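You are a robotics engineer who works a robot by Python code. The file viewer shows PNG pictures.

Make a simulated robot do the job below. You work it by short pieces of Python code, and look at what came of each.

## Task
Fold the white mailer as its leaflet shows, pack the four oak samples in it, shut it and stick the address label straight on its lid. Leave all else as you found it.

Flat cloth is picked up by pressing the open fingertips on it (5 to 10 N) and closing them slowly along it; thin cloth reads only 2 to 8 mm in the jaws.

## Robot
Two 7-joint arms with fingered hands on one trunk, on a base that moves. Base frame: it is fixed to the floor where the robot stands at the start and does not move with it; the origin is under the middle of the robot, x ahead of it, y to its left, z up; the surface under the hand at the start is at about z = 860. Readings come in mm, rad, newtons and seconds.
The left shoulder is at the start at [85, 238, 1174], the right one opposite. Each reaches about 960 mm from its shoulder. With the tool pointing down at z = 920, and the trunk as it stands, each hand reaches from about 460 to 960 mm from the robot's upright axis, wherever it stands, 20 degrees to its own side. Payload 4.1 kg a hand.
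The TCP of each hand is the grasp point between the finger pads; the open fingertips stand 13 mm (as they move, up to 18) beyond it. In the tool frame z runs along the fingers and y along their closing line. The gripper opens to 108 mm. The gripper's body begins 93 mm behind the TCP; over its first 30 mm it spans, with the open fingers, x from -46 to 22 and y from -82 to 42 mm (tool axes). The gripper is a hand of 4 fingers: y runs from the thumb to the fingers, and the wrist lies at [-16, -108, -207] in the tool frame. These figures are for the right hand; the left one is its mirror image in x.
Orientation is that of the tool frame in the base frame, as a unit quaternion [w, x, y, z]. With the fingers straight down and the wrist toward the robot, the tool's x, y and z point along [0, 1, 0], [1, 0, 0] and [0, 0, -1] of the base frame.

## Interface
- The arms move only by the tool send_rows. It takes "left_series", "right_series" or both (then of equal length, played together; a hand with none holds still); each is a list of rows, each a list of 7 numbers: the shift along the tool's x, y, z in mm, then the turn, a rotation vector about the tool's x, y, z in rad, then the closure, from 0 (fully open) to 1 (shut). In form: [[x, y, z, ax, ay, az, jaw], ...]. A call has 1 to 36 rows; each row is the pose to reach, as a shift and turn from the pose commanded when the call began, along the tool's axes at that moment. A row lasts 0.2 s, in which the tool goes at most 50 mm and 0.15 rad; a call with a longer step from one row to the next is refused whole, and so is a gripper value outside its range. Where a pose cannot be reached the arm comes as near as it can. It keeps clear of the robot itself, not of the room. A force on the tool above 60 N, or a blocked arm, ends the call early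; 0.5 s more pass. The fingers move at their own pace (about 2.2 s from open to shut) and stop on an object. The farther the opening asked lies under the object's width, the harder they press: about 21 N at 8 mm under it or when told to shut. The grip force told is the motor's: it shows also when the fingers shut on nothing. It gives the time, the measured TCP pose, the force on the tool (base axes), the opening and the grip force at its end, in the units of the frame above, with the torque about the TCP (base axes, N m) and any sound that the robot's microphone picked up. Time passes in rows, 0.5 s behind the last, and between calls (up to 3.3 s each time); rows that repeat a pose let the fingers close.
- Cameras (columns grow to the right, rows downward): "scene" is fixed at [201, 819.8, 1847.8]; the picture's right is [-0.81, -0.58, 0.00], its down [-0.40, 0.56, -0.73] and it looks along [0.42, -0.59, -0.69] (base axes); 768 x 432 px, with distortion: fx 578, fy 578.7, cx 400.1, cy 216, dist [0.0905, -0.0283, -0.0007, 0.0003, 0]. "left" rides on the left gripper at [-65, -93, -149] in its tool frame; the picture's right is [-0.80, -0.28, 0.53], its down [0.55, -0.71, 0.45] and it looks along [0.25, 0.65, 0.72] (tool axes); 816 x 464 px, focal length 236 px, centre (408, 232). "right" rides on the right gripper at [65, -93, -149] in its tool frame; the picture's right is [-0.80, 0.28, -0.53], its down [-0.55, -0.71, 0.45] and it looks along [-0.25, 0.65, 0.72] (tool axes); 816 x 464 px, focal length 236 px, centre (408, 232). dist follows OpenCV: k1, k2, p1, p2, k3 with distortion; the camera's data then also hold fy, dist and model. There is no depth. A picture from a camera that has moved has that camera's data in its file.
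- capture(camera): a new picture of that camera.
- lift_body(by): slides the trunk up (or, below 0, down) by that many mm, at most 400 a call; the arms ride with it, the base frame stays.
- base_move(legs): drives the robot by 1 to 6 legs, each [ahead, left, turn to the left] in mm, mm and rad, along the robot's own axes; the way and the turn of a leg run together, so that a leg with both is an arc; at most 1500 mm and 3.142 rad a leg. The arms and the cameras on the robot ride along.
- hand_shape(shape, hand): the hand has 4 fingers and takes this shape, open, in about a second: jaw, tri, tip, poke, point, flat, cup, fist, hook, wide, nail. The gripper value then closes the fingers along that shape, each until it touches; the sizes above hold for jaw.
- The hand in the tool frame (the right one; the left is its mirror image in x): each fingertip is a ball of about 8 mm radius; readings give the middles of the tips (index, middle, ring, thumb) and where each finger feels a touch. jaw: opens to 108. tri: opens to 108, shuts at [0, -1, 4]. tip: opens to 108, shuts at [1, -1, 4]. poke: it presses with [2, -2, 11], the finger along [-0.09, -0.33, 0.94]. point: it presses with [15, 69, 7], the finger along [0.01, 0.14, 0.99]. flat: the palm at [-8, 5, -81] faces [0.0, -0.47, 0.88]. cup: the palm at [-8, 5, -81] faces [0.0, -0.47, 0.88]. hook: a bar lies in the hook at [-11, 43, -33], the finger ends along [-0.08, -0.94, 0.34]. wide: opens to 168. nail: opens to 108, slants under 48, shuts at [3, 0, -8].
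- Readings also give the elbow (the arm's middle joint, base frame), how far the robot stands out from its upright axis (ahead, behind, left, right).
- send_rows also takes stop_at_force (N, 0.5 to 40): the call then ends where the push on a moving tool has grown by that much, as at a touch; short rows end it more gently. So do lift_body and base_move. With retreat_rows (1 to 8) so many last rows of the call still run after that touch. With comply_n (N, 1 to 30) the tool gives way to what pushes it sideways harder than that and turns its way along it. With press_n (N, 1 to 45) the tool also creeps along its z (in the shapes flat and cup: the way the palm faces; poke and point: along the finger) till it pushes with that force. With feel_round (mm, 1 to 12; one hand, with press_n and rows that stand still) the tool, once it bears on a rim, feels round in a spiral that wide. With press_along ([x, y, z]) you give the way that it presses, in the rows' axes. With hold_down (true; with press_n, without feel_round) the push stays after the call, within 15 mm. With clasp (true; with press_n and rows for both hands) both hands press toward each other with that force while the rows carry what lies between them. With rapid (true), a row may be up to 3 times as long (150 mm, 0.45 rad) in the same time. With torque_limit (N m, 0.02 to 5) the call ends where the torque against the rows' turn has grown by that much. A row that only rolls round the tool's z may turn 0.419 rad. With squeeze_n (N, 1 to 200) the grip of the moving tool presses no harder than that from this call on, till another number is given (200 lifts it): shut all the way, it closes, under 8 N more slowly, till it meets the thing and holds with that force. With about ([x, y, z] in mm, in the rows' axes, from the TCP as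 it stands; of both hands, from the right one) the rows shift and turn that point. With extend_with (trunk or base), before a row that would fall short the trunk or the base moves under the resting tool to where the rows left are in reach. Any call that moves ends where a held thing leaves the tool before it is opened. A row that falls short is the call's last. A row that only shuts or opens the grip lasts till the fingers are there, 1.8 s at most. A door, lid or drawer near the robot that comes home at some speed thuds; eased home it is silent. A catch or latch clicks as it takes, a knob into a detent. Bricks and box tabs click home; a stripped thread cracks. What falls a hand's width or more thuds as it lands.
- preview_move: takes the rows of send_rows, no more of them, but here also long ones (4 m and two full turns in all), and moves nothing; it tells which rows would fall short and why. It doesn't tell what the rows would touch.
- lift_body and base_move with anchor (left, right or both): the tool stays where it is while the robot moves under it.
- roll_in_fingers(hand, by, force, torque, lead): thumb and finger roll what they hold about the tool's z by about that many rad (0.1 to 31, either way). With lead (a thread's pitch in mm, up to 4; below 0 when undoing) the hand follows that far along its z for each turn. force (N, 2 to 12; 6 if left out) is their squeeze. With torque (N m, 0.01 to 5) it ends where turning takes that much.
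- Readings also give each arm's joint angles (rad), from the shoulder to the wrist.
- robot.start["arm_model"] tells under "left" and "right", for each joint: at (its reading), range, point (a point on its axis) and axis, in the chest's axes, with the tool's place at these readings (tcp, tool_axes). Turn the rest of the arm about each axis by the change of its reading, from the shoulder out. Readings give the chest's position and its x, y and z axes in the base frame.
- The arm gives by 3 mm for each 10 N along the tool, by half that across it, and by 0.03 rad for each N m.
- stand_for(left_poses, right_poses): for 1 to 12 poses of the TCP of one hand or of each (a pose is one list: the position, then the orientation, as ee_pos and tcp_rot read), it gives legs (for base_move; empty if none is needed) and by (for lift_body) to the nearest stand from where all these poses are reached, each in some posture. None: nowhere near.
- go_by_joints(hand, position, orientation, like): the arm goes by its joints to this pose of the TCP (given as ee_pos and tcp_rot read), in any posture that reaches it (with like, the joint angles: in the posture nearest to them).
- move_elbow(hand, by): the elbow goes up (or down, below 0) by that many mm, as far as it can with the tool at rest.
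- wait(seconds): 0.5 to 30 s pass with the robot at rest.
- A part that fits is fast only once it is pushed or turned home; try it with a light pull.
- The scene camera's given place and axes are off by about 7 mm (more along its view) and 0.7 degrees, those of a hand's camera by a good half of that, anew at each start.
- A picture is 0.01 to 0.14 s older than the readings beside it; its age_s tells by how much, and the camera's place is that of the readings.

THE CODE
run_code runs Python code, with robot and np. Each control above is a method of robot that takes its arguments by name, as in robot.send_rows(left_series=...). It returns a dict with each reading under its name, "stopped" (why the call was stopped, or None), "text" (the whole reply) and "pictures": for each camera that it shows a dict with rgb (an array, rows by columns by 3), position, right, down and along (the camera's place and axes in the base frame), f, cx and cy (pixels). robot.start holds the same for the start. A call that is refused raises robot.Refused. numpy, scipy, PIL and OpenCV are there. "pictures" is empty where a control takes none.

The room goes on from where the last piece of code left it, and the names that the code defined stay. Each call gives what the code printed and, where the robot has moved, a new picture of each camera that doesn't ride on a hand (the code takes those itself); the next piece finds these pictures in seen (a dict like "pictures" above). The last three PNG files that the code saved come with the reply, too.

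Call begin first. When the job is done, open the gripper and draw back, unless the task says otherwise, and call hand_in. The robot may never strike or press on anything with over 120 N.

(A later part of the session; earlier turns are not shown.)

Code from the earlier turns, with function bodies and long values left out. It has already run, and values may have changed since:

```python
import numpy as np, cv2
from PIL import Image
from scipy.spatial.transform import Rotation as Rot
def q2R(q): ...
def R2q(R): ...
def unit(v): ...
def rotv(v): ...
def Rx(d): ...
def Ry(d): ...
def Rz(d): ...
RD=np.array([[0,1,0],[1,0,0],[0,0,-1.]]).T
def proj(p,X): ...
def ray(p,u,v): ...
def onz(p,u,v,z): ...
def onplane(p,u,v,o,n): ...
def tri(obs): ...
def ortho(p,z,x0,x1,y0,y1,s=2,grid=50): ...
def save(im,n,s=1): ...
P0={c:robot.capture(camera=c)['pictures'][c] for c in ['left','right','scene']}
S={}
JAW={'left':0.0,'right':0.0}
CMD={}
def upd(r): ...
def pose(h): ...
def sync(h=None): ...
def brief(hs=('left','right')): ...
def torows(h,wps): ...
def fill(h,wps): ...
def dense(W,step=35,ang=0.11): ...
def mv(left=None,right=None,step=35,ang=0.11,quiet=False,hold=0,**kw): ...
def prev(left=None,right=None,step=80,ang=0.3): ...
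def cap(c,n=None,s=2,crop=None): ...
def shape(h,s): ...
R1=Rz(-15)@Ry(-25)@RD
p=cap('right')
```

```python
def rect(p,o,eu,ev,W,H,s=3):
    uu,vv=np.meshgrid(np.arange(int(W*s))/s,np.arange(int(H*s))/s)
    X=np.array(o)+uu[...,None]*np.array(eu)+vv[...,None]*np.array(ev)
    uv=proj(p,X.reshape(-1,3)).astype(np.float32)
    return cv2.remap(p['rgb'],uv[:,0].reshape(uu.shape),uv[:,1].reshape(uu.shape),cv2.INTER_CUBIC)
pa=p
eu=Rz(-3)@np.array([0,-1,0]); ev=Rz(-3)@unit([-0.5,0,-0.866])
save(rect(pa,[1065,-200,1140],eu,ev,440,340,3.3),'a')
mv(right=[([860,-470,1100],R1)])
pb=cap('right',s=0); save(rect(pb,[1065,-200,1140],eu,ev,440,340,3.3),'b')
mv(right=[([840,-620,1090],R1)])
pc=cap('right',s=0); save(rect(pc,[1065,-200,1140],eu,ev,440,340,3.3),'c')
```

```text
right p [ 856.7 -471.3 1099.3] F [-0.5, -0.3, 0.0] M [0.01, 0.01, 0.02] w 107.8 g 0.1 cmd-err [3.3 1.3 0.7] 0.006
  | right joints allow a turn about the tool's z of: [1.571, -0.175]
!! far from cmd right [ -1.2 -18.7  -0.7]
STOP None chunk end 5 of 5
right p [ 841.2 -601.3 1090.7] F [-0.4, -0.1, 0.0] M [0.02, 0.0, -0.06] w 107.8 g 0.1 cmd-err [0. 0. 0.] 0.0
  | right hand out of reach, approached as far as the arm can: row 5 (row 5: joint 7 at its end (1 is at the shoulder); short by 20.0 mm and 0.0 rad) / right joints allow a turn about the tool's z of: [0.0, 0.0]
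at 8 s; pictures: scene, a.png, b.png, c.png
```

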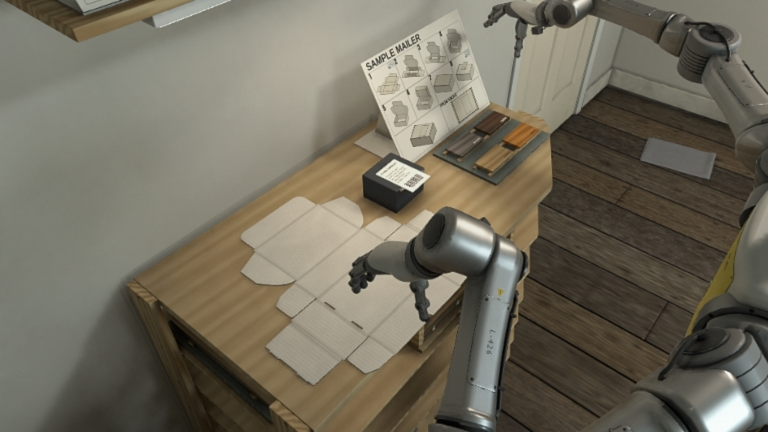

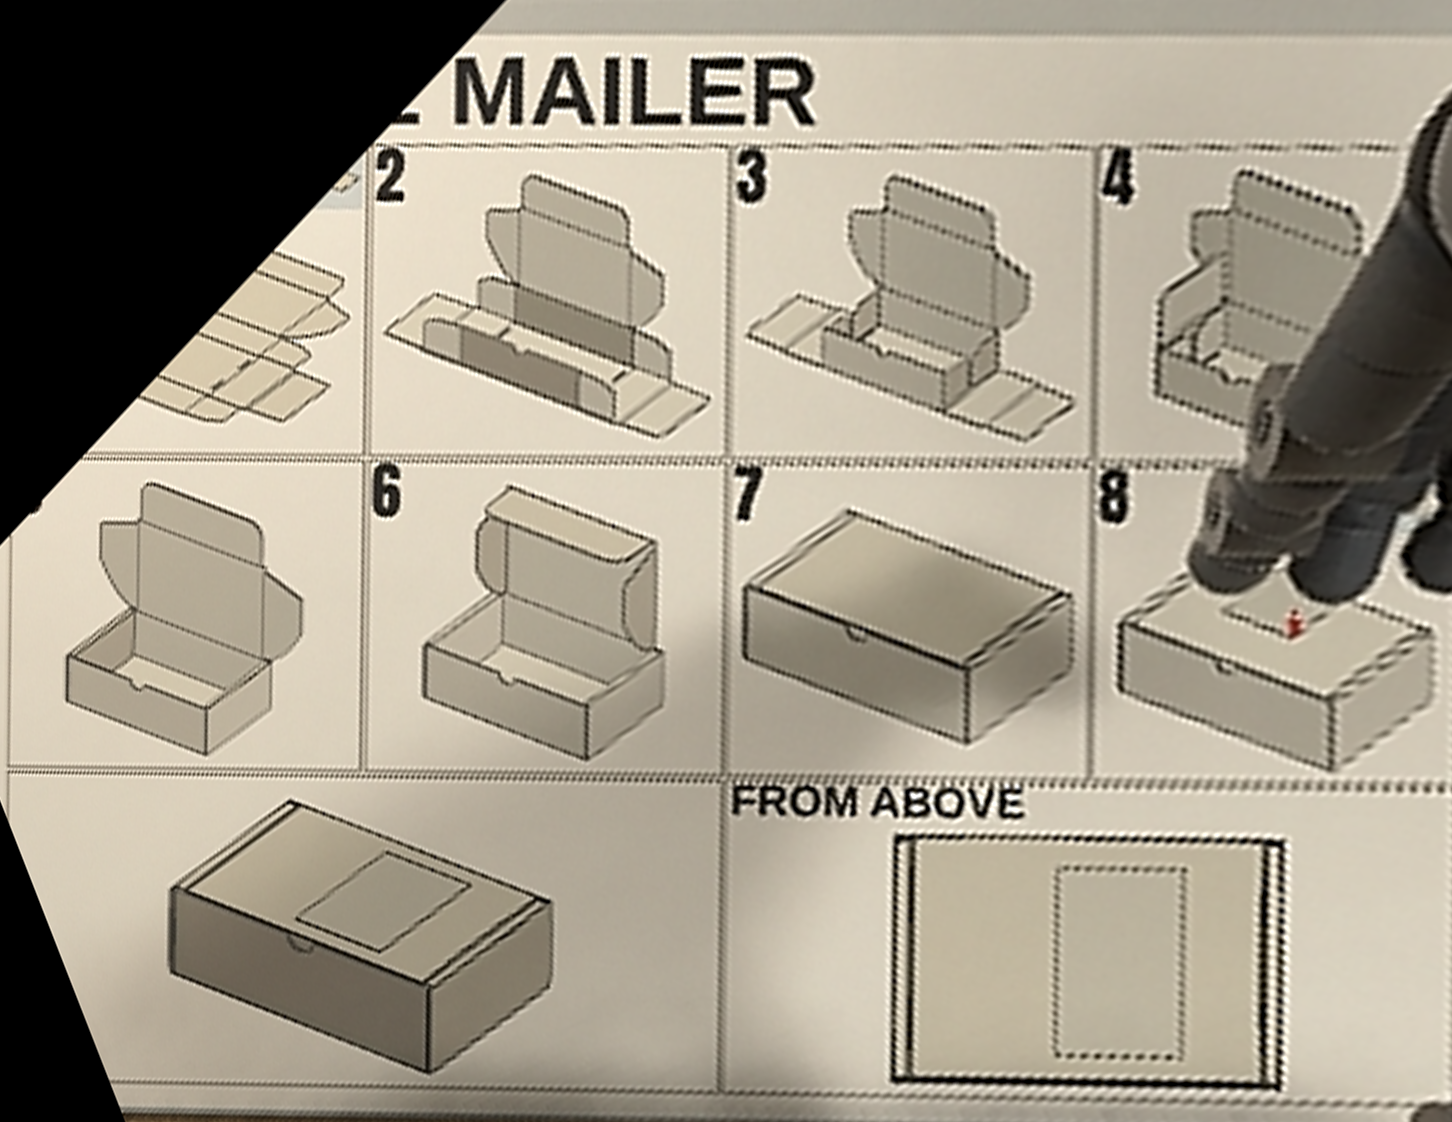

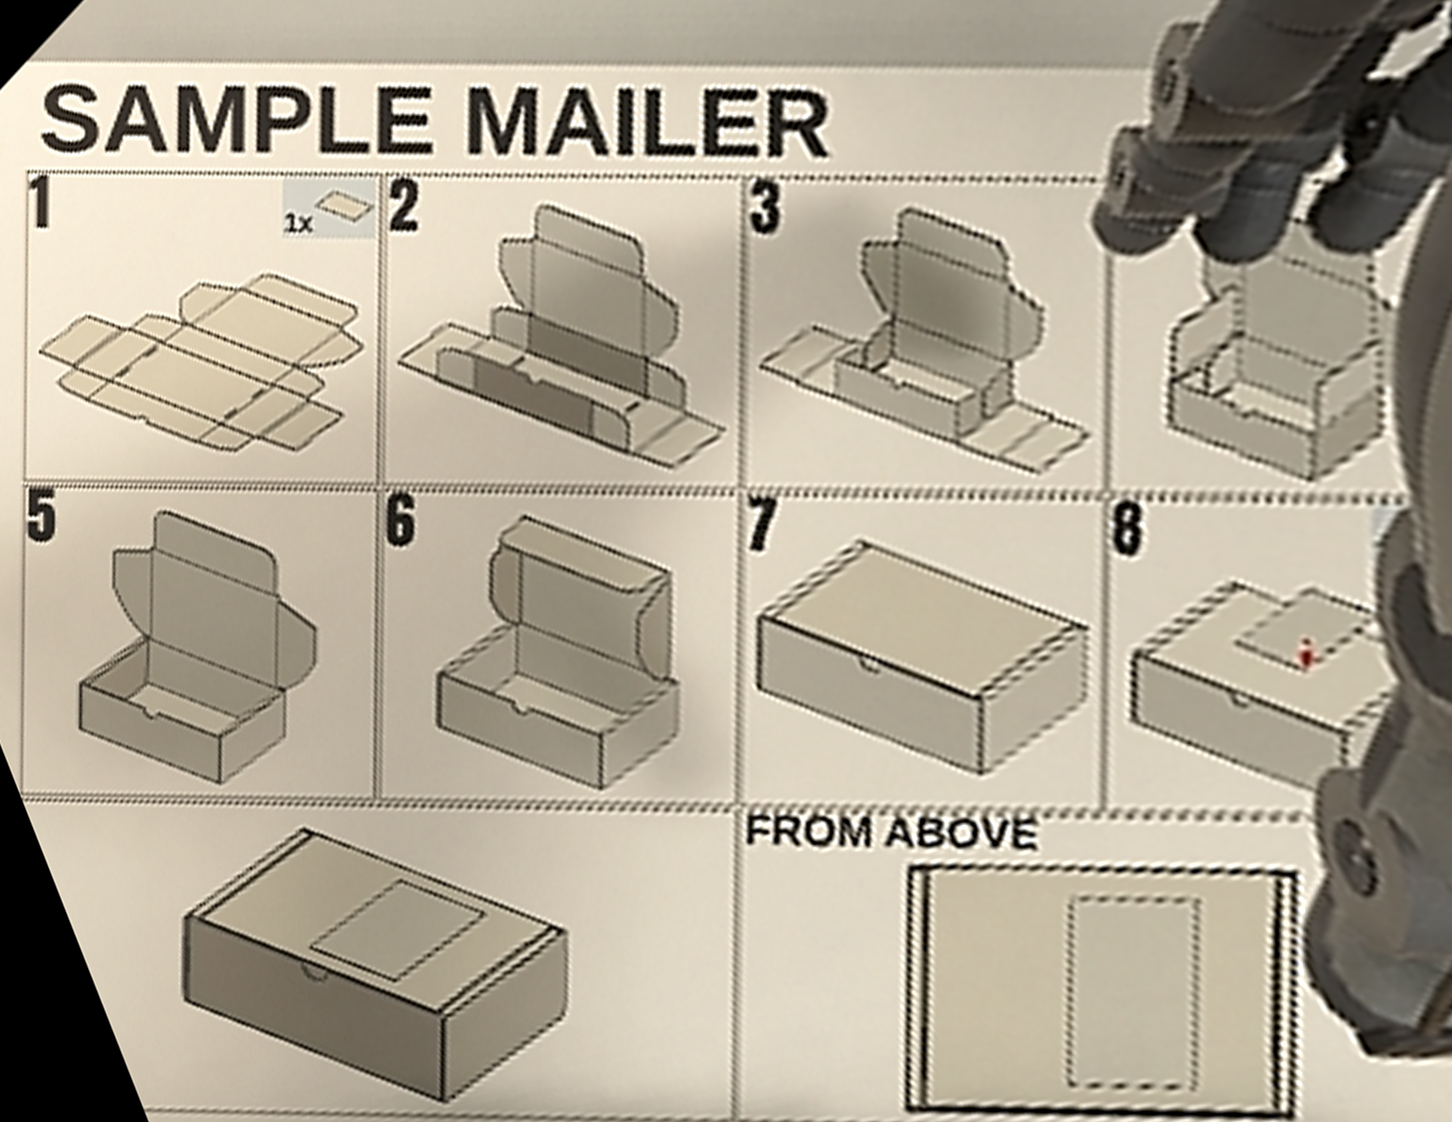

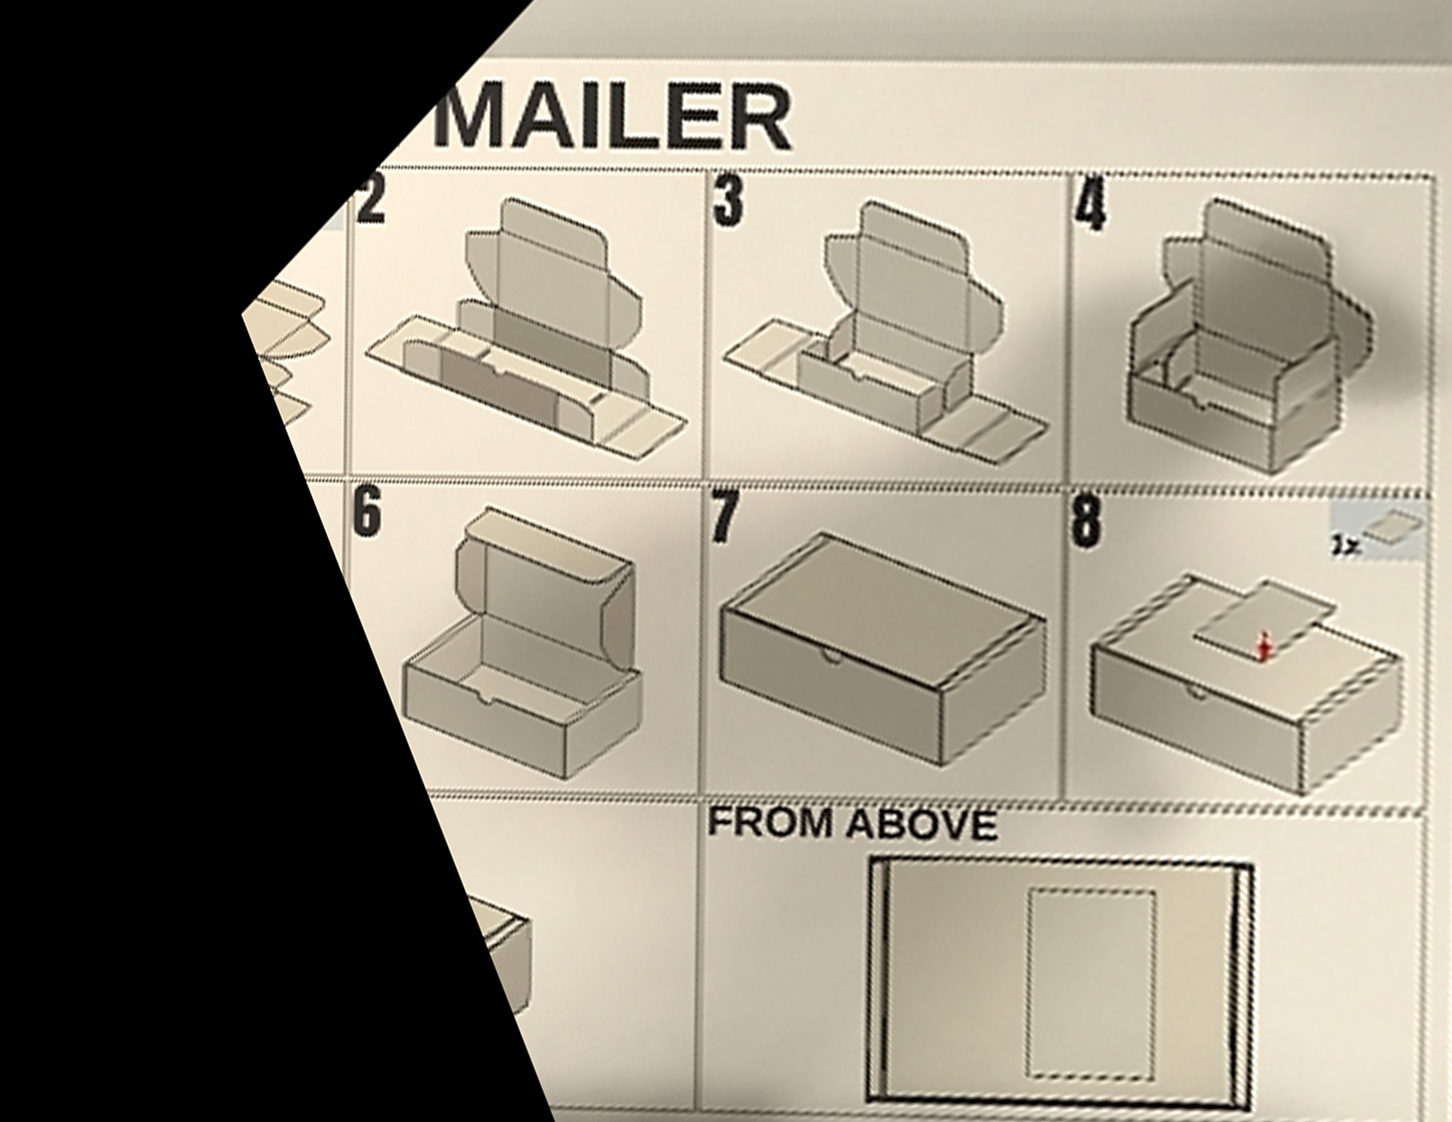

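```python
PICS={'r0':P0['right'],'l0':P0['left'],'s0':P0['scene'],'ra':pa,'rb':pb,'rc':pc}
POSES={}
def capn(c,n,s=2):
    p=cap(c,n,s); PICS[n]=p
    if c!='scene': p['tool']=pose(c)
    return p
mv(right=[([660,-520,1050],RD)])
capn('right','r1',0); save(ortho(PICS['r1'],880,580,950,-650,-200,3),'o1')
mv(right=[([600,-300,1050],RD),([680,-170,1020],RD)])
capn('right','r2')
mv(left=[([600,480,1080],RD)],right=[([560,-20,960],RD)])
capn('right','r3')
```

```text
!! far from cmd right [-66.2  30.5 -15.5]
STOP None chunk end 6 of 6
right p [ 726.2 -550.5 1065.5] F [0.4, 0.2, -0.3] M [-0.01, 0.04, -0.03] w 107.8 g 0.1 cmd-err [0. 0. 0.] 0.0
  | right hand out of reach, approached as far as the arm can: row 4 (row 4: joint 7 at its end (1 is at the shoulder); short by 9.0 mm and 0.035 rad) / right joints allow a turn about the tool's z of: [2.269, 0.0]
right p [ 679.9 -171.5 1021.8] F [-0.1, 0.2, -0.3] M [0.0, -0.02, -0.02] w 107.8 g 0.1 cmd-err [ 0.1  1.5 -1.8] 0.007
  | right joints allow a turn about the tool's z of: [5.585, -0.524]
left p [ 599.2  479.6 1081. ] F [0.5, 0.0, -0.1] M [0.03, 0.0, -0.02] w 107.4 g 0.0 cmd-err [ 0.8  0.4 -1. ] 0.002
right p [559.2 -21.5 962.7] F [0.1, -0.2, 0.1] M [-0.03, -0.02, -0.02] w 107.8 g 0.0 cmd-err [ 0.8  1.5 -2.7] 0.007
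  | left joints allow a turn about the tool's z of: [3.316, -2.793] / right joints allow a turn about the tool's z of: [5.061, -1.047]
at 16 s; pictures: scene, o1.png, r2.png, r3.png
```

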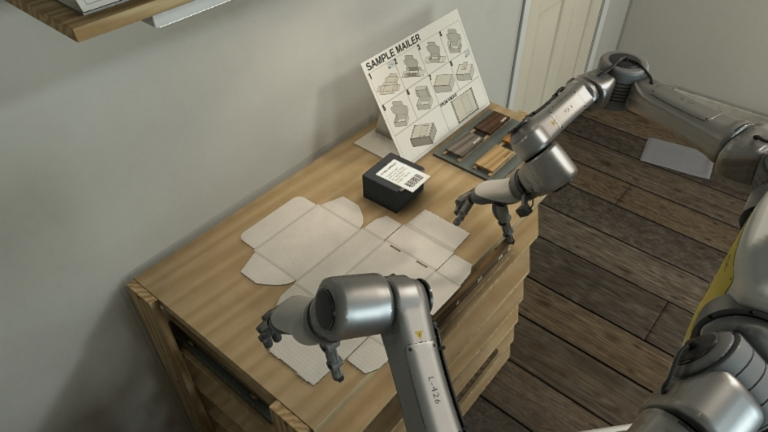

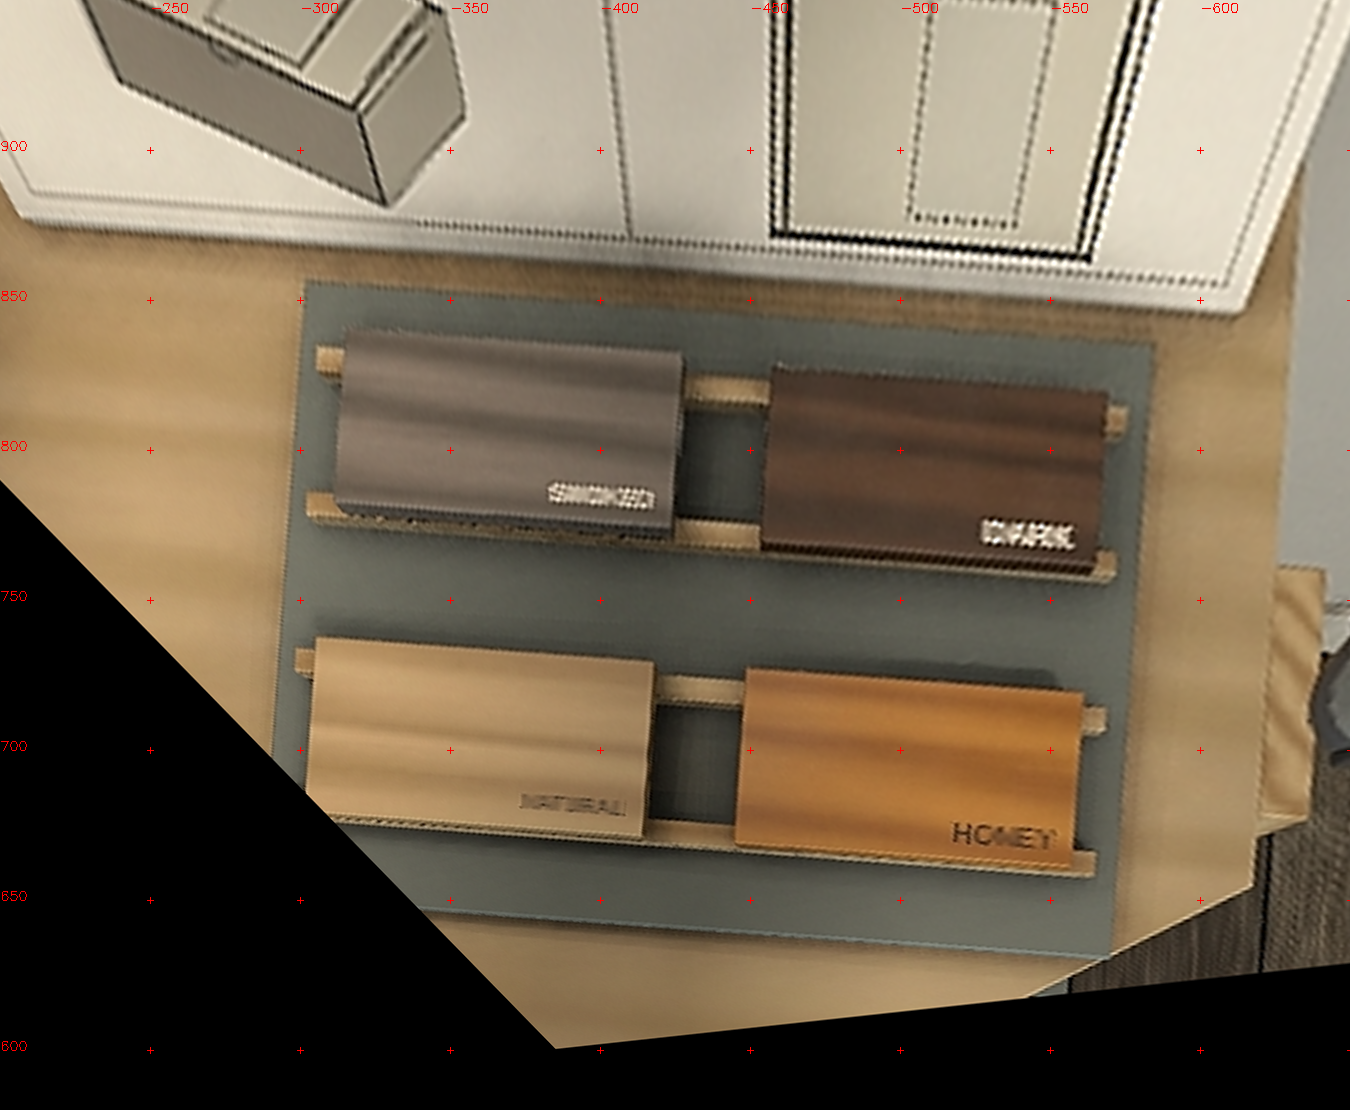

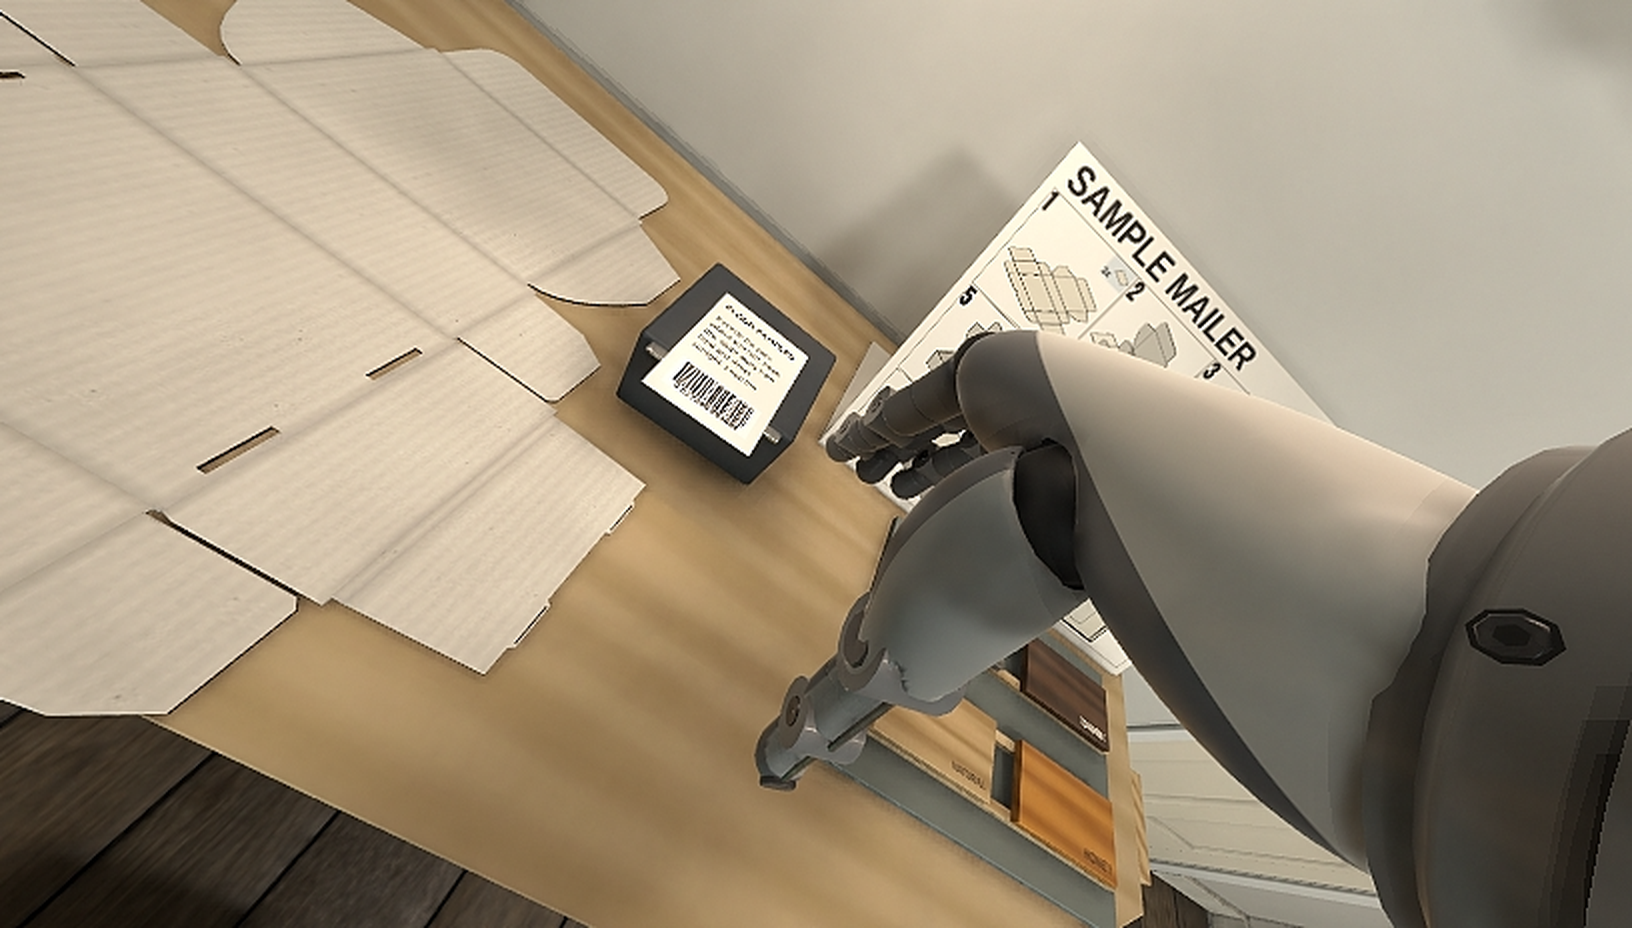

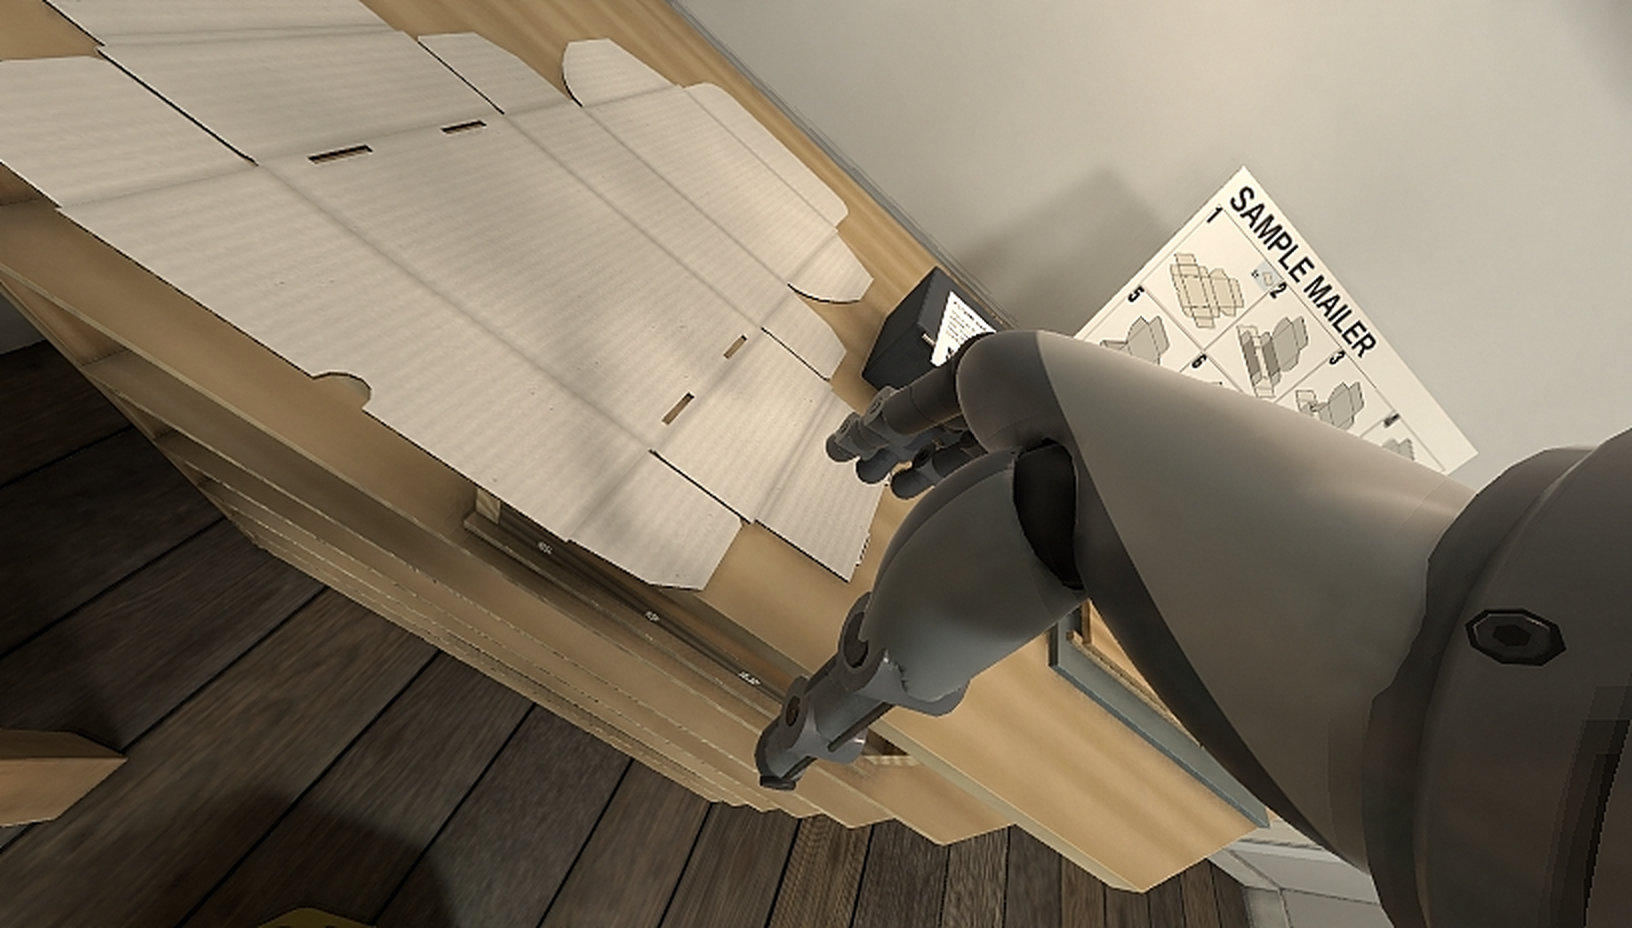

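```python
mv(left=[([560,330,1000],RD)],right=[([620,40,1040],RD)])
ims=[]
for s in ['jaw','tip','nail','poke','point','flat','cup','hook','fist']:
    shape('right',s)
    p=robot.capture(camera='left')['pictures']['left']; q=robot.capture(camera='scene')['pictures']['scene']; w=robot.capture(camera='right')['pictures']['right']
    c=proj(q,pose('right')[0]+[-20,0,50])[0].astype(int)
    a=cv2.resize(q['rgb'][c[1]-60:c[1]+60,c[0]-70:c[0]+70],None,fx=3,fy=3,interpolation=cv2.INTER_CUBIC)
    b=cv2.resize(w['rgb'][100:460,300:620],None,fx=1,fy=1)
    im=np.hstack([a,b]).copy(); cv2.putText(im,s,(5,25),0,1,(255,0,0),2); ims.append(im)
ims.append(np.zeros_like(ims[0]))
save(np.vstack([np.hstack(ims[i:i+2]) for i in range(0,6,2)]),'a')
save(np.vstack([np.hstack(ims[i:i+2]) for i in range(6,10,2)]),'b')
save(p['rgb'],'c',2)
```

```text
left p [ 559.2  328.6 1002.5] F [-0.2, 0.4, -0.1] M [-0.03, 0.0, 0.0] w 107.4 g 0.0 cmd-err [ 0.8  1.4 -2.5] 0.002
right p [ 621.    38.7 1043.8] F [0.0, 0.1, 0.0] M [0.01, -0.01, -0.01] w 107.8 g 0.0 cmd-err [-1.   1.3 -3.8] 0.007
  | left joints allow a turn about the tool's z of: [4.014, -1.745] / right joints allow a turn about the tool's z of: [6.283, -0.873]
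right jaw [[8.7, 61.5, 3.9], [-9.9, 62.2, 3.0], [-28.1, 62.1, 0.7], [-6.8, -61.1, 1.9]] None
right tip [[-0.7, 56.6, 4.0], [-9.7, -3.8, -48.8], [-27.5, -8.4, -54.0], [-6.8, -61.1, 1.9]] None
right nail [[-0.2, 56.8, 4.5], [-10.2, -4.3, -50.9], [-26.6, -6.6, -59.8], [-6.8, -61.1, 1.9]] None
right poke [[2.1, 3.1, 4.3], [-10.2, -4.4, -48.7], [-26.1, -7.3, -56.3], [7.4, -0.6, -42.9]] None
right point [[15.1, 69.2, -1.0], [-11.4, -9.4, -54.1], [-25.7, -12.3, -61.9], [10.5, 36.0, -28.4]] None
right flat [[12.3, 102.6, -25.3], [-12.3, 110.3, -17.3], [-35.2, 94.8, -15.8], [13.8, 52.2, -29.4]] None
right cup [[20.5, 106.8, -30.9], [-10.9, 117.8, -25.3], [-40.9, 107.5, -30.3], [11.1, 38.5, -16.6]] None
right hook [[9.9, 53.4, -12.5], [-10.0, 43.7, -7.5], [-30.0, 36.0, -16.1], [12.5, 48.0, -22.8]] None
right fist [[8.1, 17.7, -18.2], [-10.1, -8.5, -59.0], [-27.3, -10.8, -61.9], [9.7, 25.9, -30.3]] None
at 29 s; pictures: scene, a.png, b.png, c.png
```

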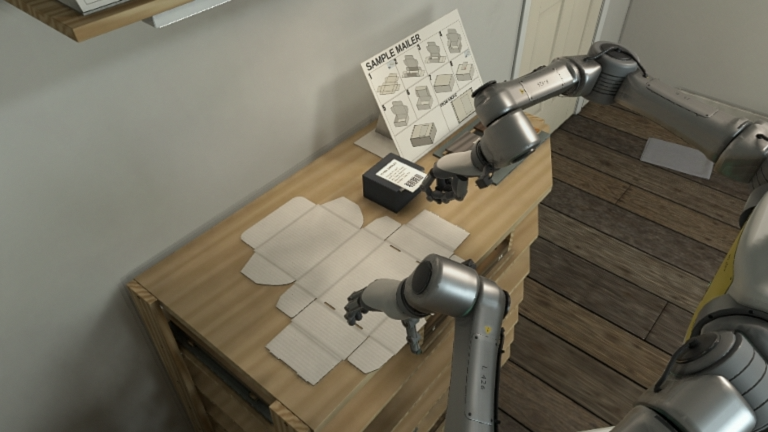

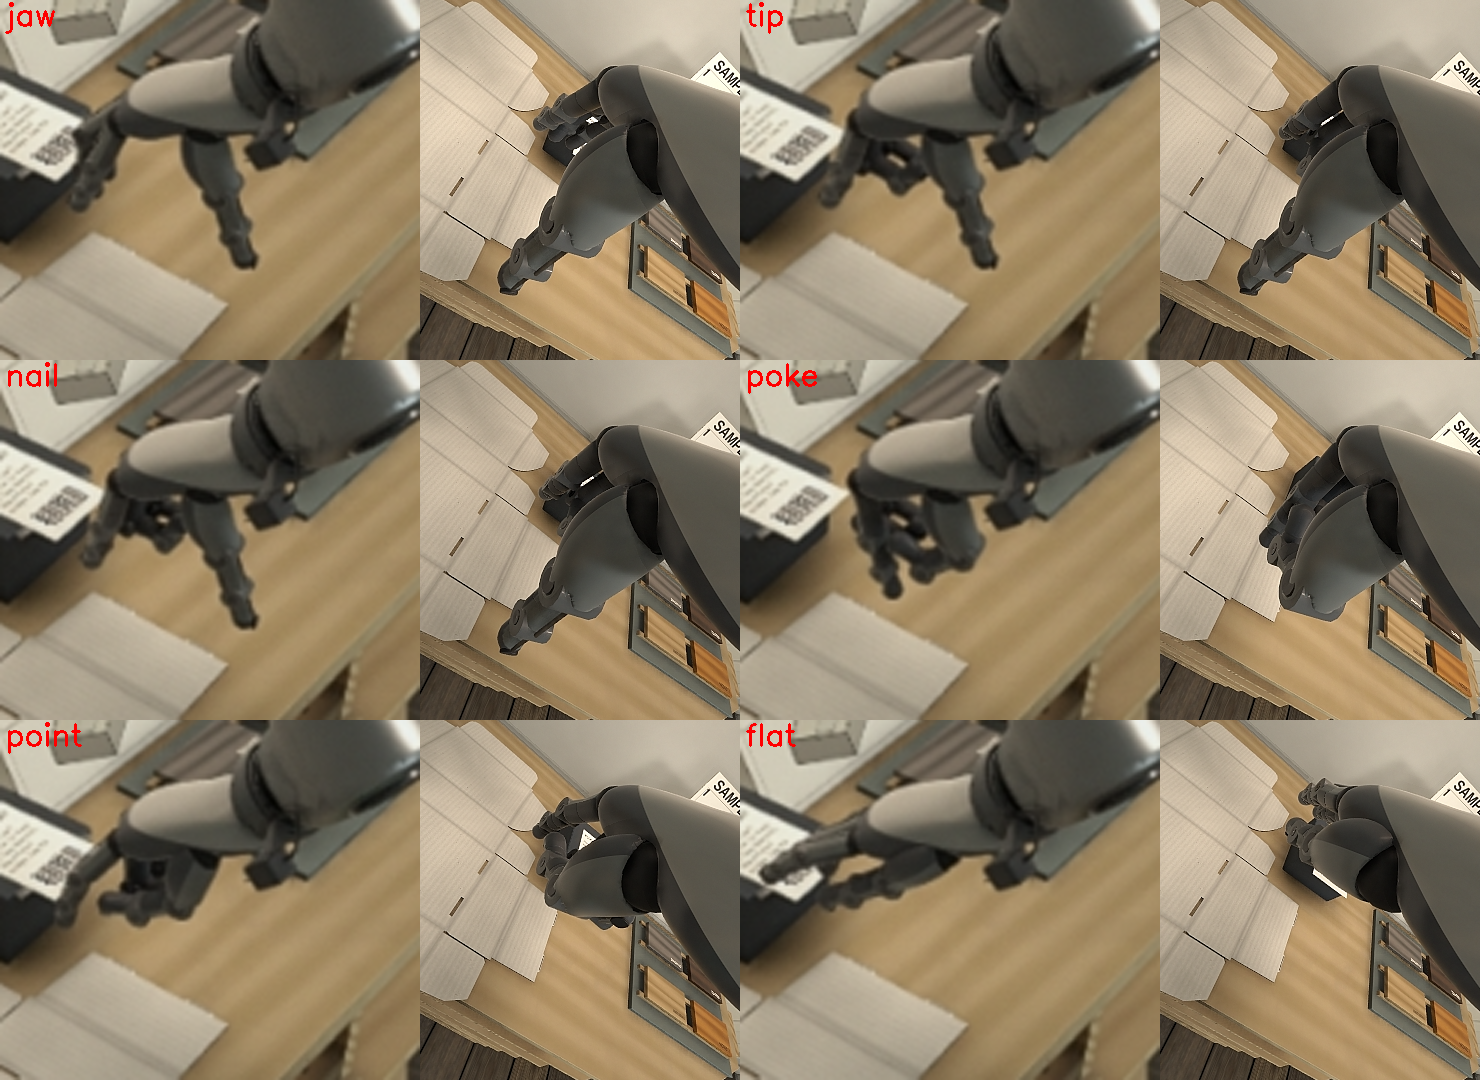

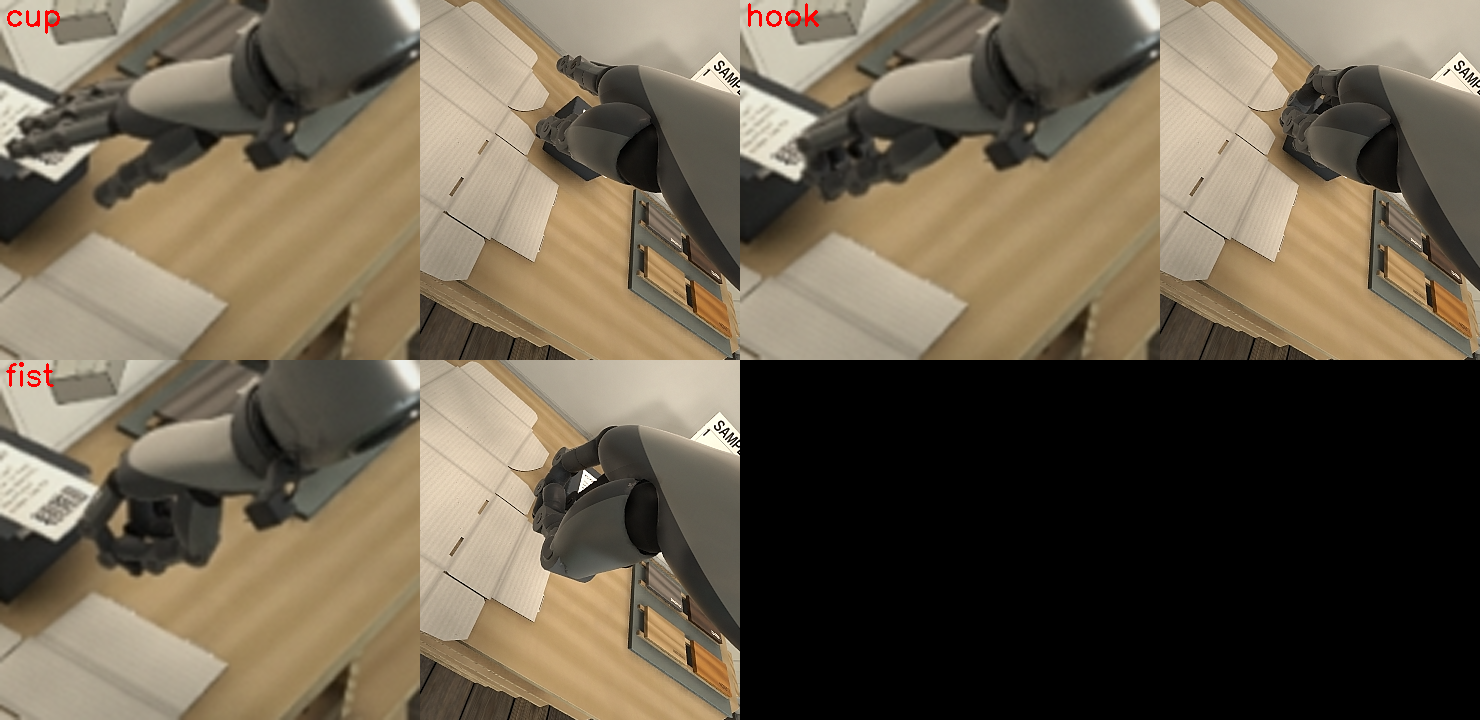

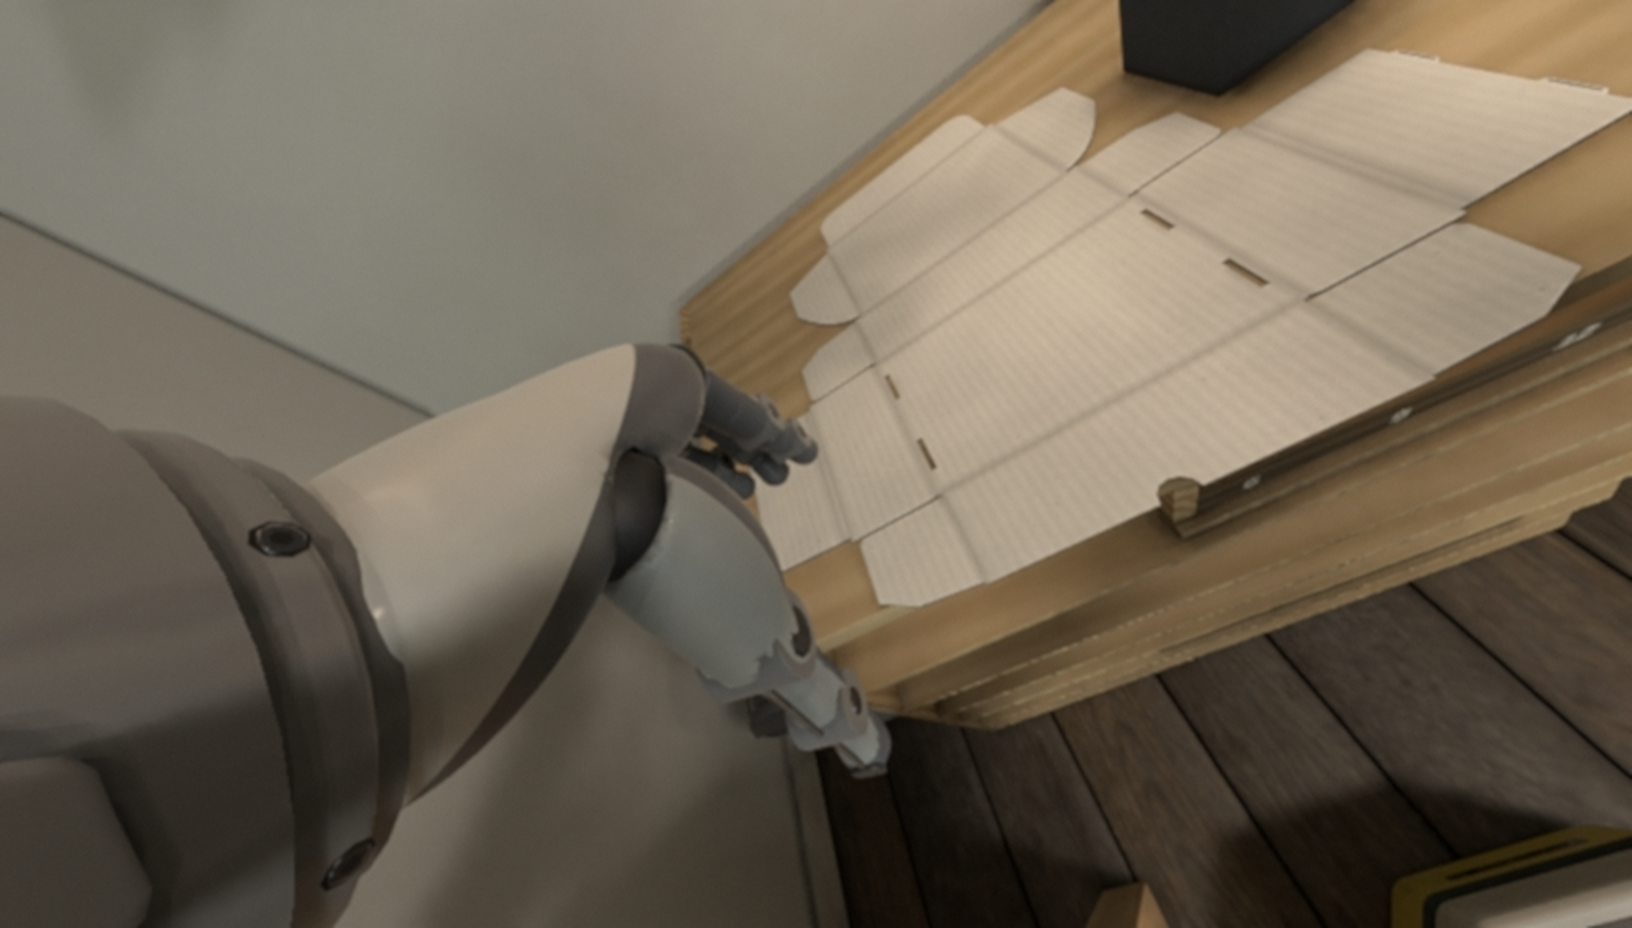

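```python
shape('right','poke')
def tips(h):
    p,R=pose(h); return np.array([p+R@np.array(t) for t in S[h+'_fingertips']])
def touch(h,d,dist,F=3,step=2,quiet=False):
    p,R=CMD[h]; r=mv(**{h:[(p+unit(d)*dist,)]},step=step,stop_at_force=F,quiet=quiet); return r
for xy in [(620,-150),(700,110)]:
    mv(right=[([*xy,930],RD),([*xy,890],RD)],quiet=True)
    touch('right',[0,0,-1],30,F=3,step=1.5)
    print(tips('right')[0], S['right_fingertips'][0])
    upd(robot.wait(seconds=0.5)); brief(['right']); print(tips('right')[0])
    mv(right=[([*xy,930],RD)],quiet=True)
print(S['text'])
```

```text
right poke [[1.6, 6.2, 4.4], [-10.0, -3.9, -48.5], [-26.8, -6.7, -57.4], [7.2, -2.1, -44.6]] None
STOP stopped in row 16 (right hand): the force on the tool changed by as much as was asked; the commanded pose now lies on the row's line, as far along as the tool got chunk end 20 of 20
right p [ 620.9 -150.7  872.8] F [-0.8, 0.2, -0.9] M [0.0, 0.01, -0.04] w 0.1 g 0.0 cmd-err [0. 0. 0.] 0.0
  | right joints allow a turn about the tool's z of: [5.411, -0.698] / stopped in row 16 (right hand): the force on the tool changed by as much as was asked; the commanded pose now lies on the row's line, as far along as the tool got
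[ 621.37423293 -147.7879185   869.50684278] [2.9, 0.5, 3.3]
right p [ 621.  -150.7  872.8] F [0.0, 0.3, 0.0] M [-0.01, -0.03, -0.02] w 0.1 g 0.1 cmd-err [-0.1  0.   0. ] 0.0
[ 621.47423293 -147.7879185   869.50684278]
STOP stopped in row 12 (right hand): the force on the tool changed by as much as was asked; the commanded pose now lies on the row's line, as far along as the tool got chunk end 20 of 20
right p [698.9 111.5 875.2] F [-0.1, -0.4, 2.2] M [-0.01, -0.04, -0.01] w 0.1 g 0.0 cmd-err [0. 0. 0.] 0.0
  | right_touch: [[5.3, 4.3, 11.9], -, -, -] / right joints allow a turn about the tool's z of: [1.222, -0.698] / stopped in row 12 (right hand): the force on the tool changed by as much as was asked; the commanded pose now lies on the row's line, as far along as the tool got
[699.4117794  114.41111601 871.91161356] [2.9, 0.5, 3.3]
right p [698.9 111.5 875.2] F [0.6, -0.4, 1.1] M [0.04, 0.0, -0.01] w 0.1 g 0.2 cmd-err [0. 0. 0.] 0.0
  | right_touch: [[5.4, 3.9, 12.5], -, -, -]
[699.4117794  114.41111601 871.91161356]
clock: 45.8
left_ee_pos: [559.4, 329.9, 1002.8]
left_tcp_rot: [0.001, 0.707, 0.707, 0.0]
left_force: [0.0, 0.2, 0.5]
left_moment: [0.0, 0.0, 0.01]
left_width: 107.4
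left_grip_force: 0.1
left_shape: jaw
left_fingertips: [[-9.7, 60.7, 3.8], [10.0, 61.6, 3.5], [28.5, 62.2, -0.4], [7.0, -61.0, 1.9]]
left_joint angles: [0.552, 1.21, -0.365, 2.379, 0.934, -1.566, 1.019]
left_elbow: [231.9, 577.0, 1076.8]
right_ee_pos: [700.7, 110.6, 928.4]
right_tcp_rot: [0.003, 0.706, 0.708, -0.001]
right_force: [-0.4, 0.2, 0.1]
right_moment: [0.0, -0.01, 0.02]
right_width: 0.1
right_grip_force: 0.0
right_shape: poke
right_fingertips: [[2.9, 0.5, 3.3], [-8.9, -4.3, -50.6], [-26.8, -6.2, -58.9], [6.4, -3.3, -43.3]]
right_joint angles: [1.508, 0.332, -1.229, 1.213, -2.243, 1.342, -1.918]
right_elbow: [476.9, -219.1, 1176.6]
right joints allow a turn about the tool's z of: [1.222, -0.698]
trunk travel left (down, up): [-678.0, 262.0]
robot x, y, heading: [4.3, 2.5, -0.003]
stands out: [746.0, 289.0, 658.0, 311.0]
chest position: [5.1, 1.7, 1170.9]
chest axes: [[1.0, 0.0, -0.0043], [0.0, 1.0, -0.0018], [0.0043, 0.0018, 1.0]]
at 46 s; pictures: scene
```

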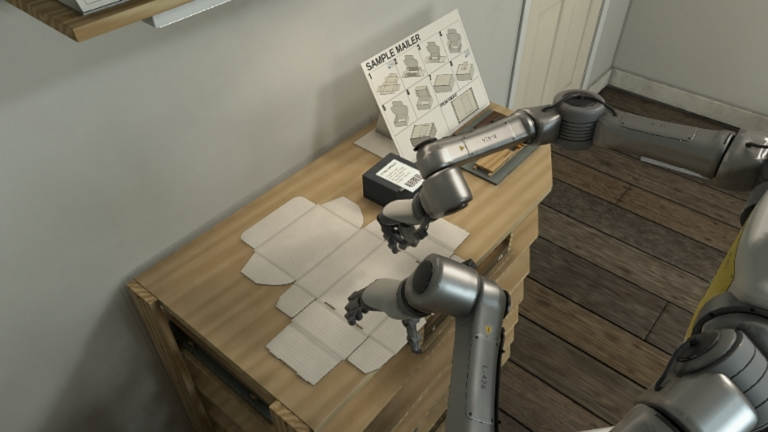

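```python
mv(left=[([540,480,1080],RD)],right=[([700,110,1000],RD)],quiet=True)
for i,(p_,R_) in enumerate([([760,60,1000],Ry(10)@RD),([720,100,1020],Rz(45)@RD),([800,-20,1040],Rz(60)@RD),([640,60,1040],Rz(-20)@RD),([680,-60,1060],Rz(20)@Ry(-10)@RD)]):
    mv(right=[(p_,R_)],hold=1); capn('right',f'rk{i}',0)
mv(right=[([560,-250,1060],RD)],quiet=True)
for i,(p_,R_) in enumerate([([760,300,1000],Ry(10)@RD),([720,260,1020],Rz(-45)@RD),([800,350,1040],Rz(-60)@RD),([640,300,1040],Rz(20)@RD),([680,420,1060],Rz(-20)@Ry(-10)@RD)]):
    mv(left=[(p_,R_)],hold=1); capn('left',f'lk{i}',0)
mv(left=[([480,520,1060],RD)],quiet=True)
capn('scene','s1',0)
for t in 'rl':
    save(np.vstack([np.hstack([ortho(PICS[k],862.5,530,1100,-120,480,0.9) for k in ks]) for ks in ([f'{t}k0',f'{t}k1',f'{t}k2'],[f'{t}k3',f'{t}k4','s1'])]),t)
```

```text
right p [758.7  58.5 999.1] F [0.0, -0.9, -0.7] M [0.01, 0.0, 0.02] w 0.1 g 0.0 cmd-err [1.3 1.5 0.9] 0.008
  | right joints allow a turn about the tool's z of: [0.698, -0.524]
right p [ 721.4   97.7 1020.2] F [0.8, 0.3, 0.1] M [0.03, 0.0, 0.0] w 0.1 g 0.1 cmd-err [-1.4  2.3 -0.2] 0.004
  | right joints allow a turn about the tool's z of: [1.92, 0.0]
!! far from cmd right [  80.  -119.1   19.1]
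STOP None chunk end 6 of 6
right p [ 720.    99.1 1020.9] F [0.3, 0.0, -0.9] M [0.0, 0.0, -0.03] w 0.1 g 0.0 cmd-err [0. 0. 0.] 0.0
  | right hand out of reach, approached as far as the arm can: row 1 (row 1: joint 7 at its end (1 is at the shoulder); short by 29.0 mm and 0.052 rad) / right joints allow a turn about the tool's z of: [1.92, 0.0]
right p [ 639.9   59.2 1039. ] F [-0.6, 0.7, 0.0] M [-0.02, -0.02, -0.03] w 0.1 g 0.0 cmd-err [0.1 0.8 1. ] 0.006
  | right joints allow a turn about the tool's z of: [1.571, -1.222]
right p [ 681.4  -60.9 1060. ] F [0.0, 1.0, 0.1] M [-0.01, -0.03, 0.03] w 0.1 g 0.1 cmd-err [-1.4  0.9  0. ] 0.005
  | right joints allow a turn about the tool's z of: [5.76, -0.349]
left p [ 759.1  298.4 1004.1] F [-0.8, 1.1, -0.3] M [-0.02, 0.0, 0.01] w 107.4 g 0.1 cmd-err [ 0.9  1.6 -4.1] 0.003
  | left joints allow a turn about the tool's z of: [1.396, -1.92]
left p [ 718.9  259.4 1023.5] F [-0.1, -0.2, 0.1] M [-0.01, 0.03, 0.02] w 107.4 g 0.1 cmd-err [ 1.1  0.6 -3.5] 0.007
  | left joints allow a turn about the tool's z of: [1.571, -3.491]
left p [ 800.4  347.  1043.9] F [-0.5, -0.2, 0.1] M [-0.01, -0.01, 0.03] w 107.4 g 0.0 cmd-err [-0.4  3.  -3.9] 0.004
  | left joints allow a turn about the tool's z of: [0.175, -2.793]
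left p [ 640.   298.2 1042.5] F [0.0, -0.6, 0.3] M [-0.01, 0.01, 0.03] w 107.4 g 0.1 cmd-err [ 0.   1.8 -2.5] 0.001
  | left joints allow a turn about the tool's z of: [4.189, -2.269]
left p [ 679.4  418.  1063.4] F [-0.2, 0.0, 0.1] M [-0.01, 0.03, -0.02] w 107.4 g 0.1 cmd-err [ 0.6  2.  -3.4] 0.006
  | left joints allow a turn about the tool's z of: [3.142, -2.618]
at 73 s; pictures: scene, r.png, l.png
```

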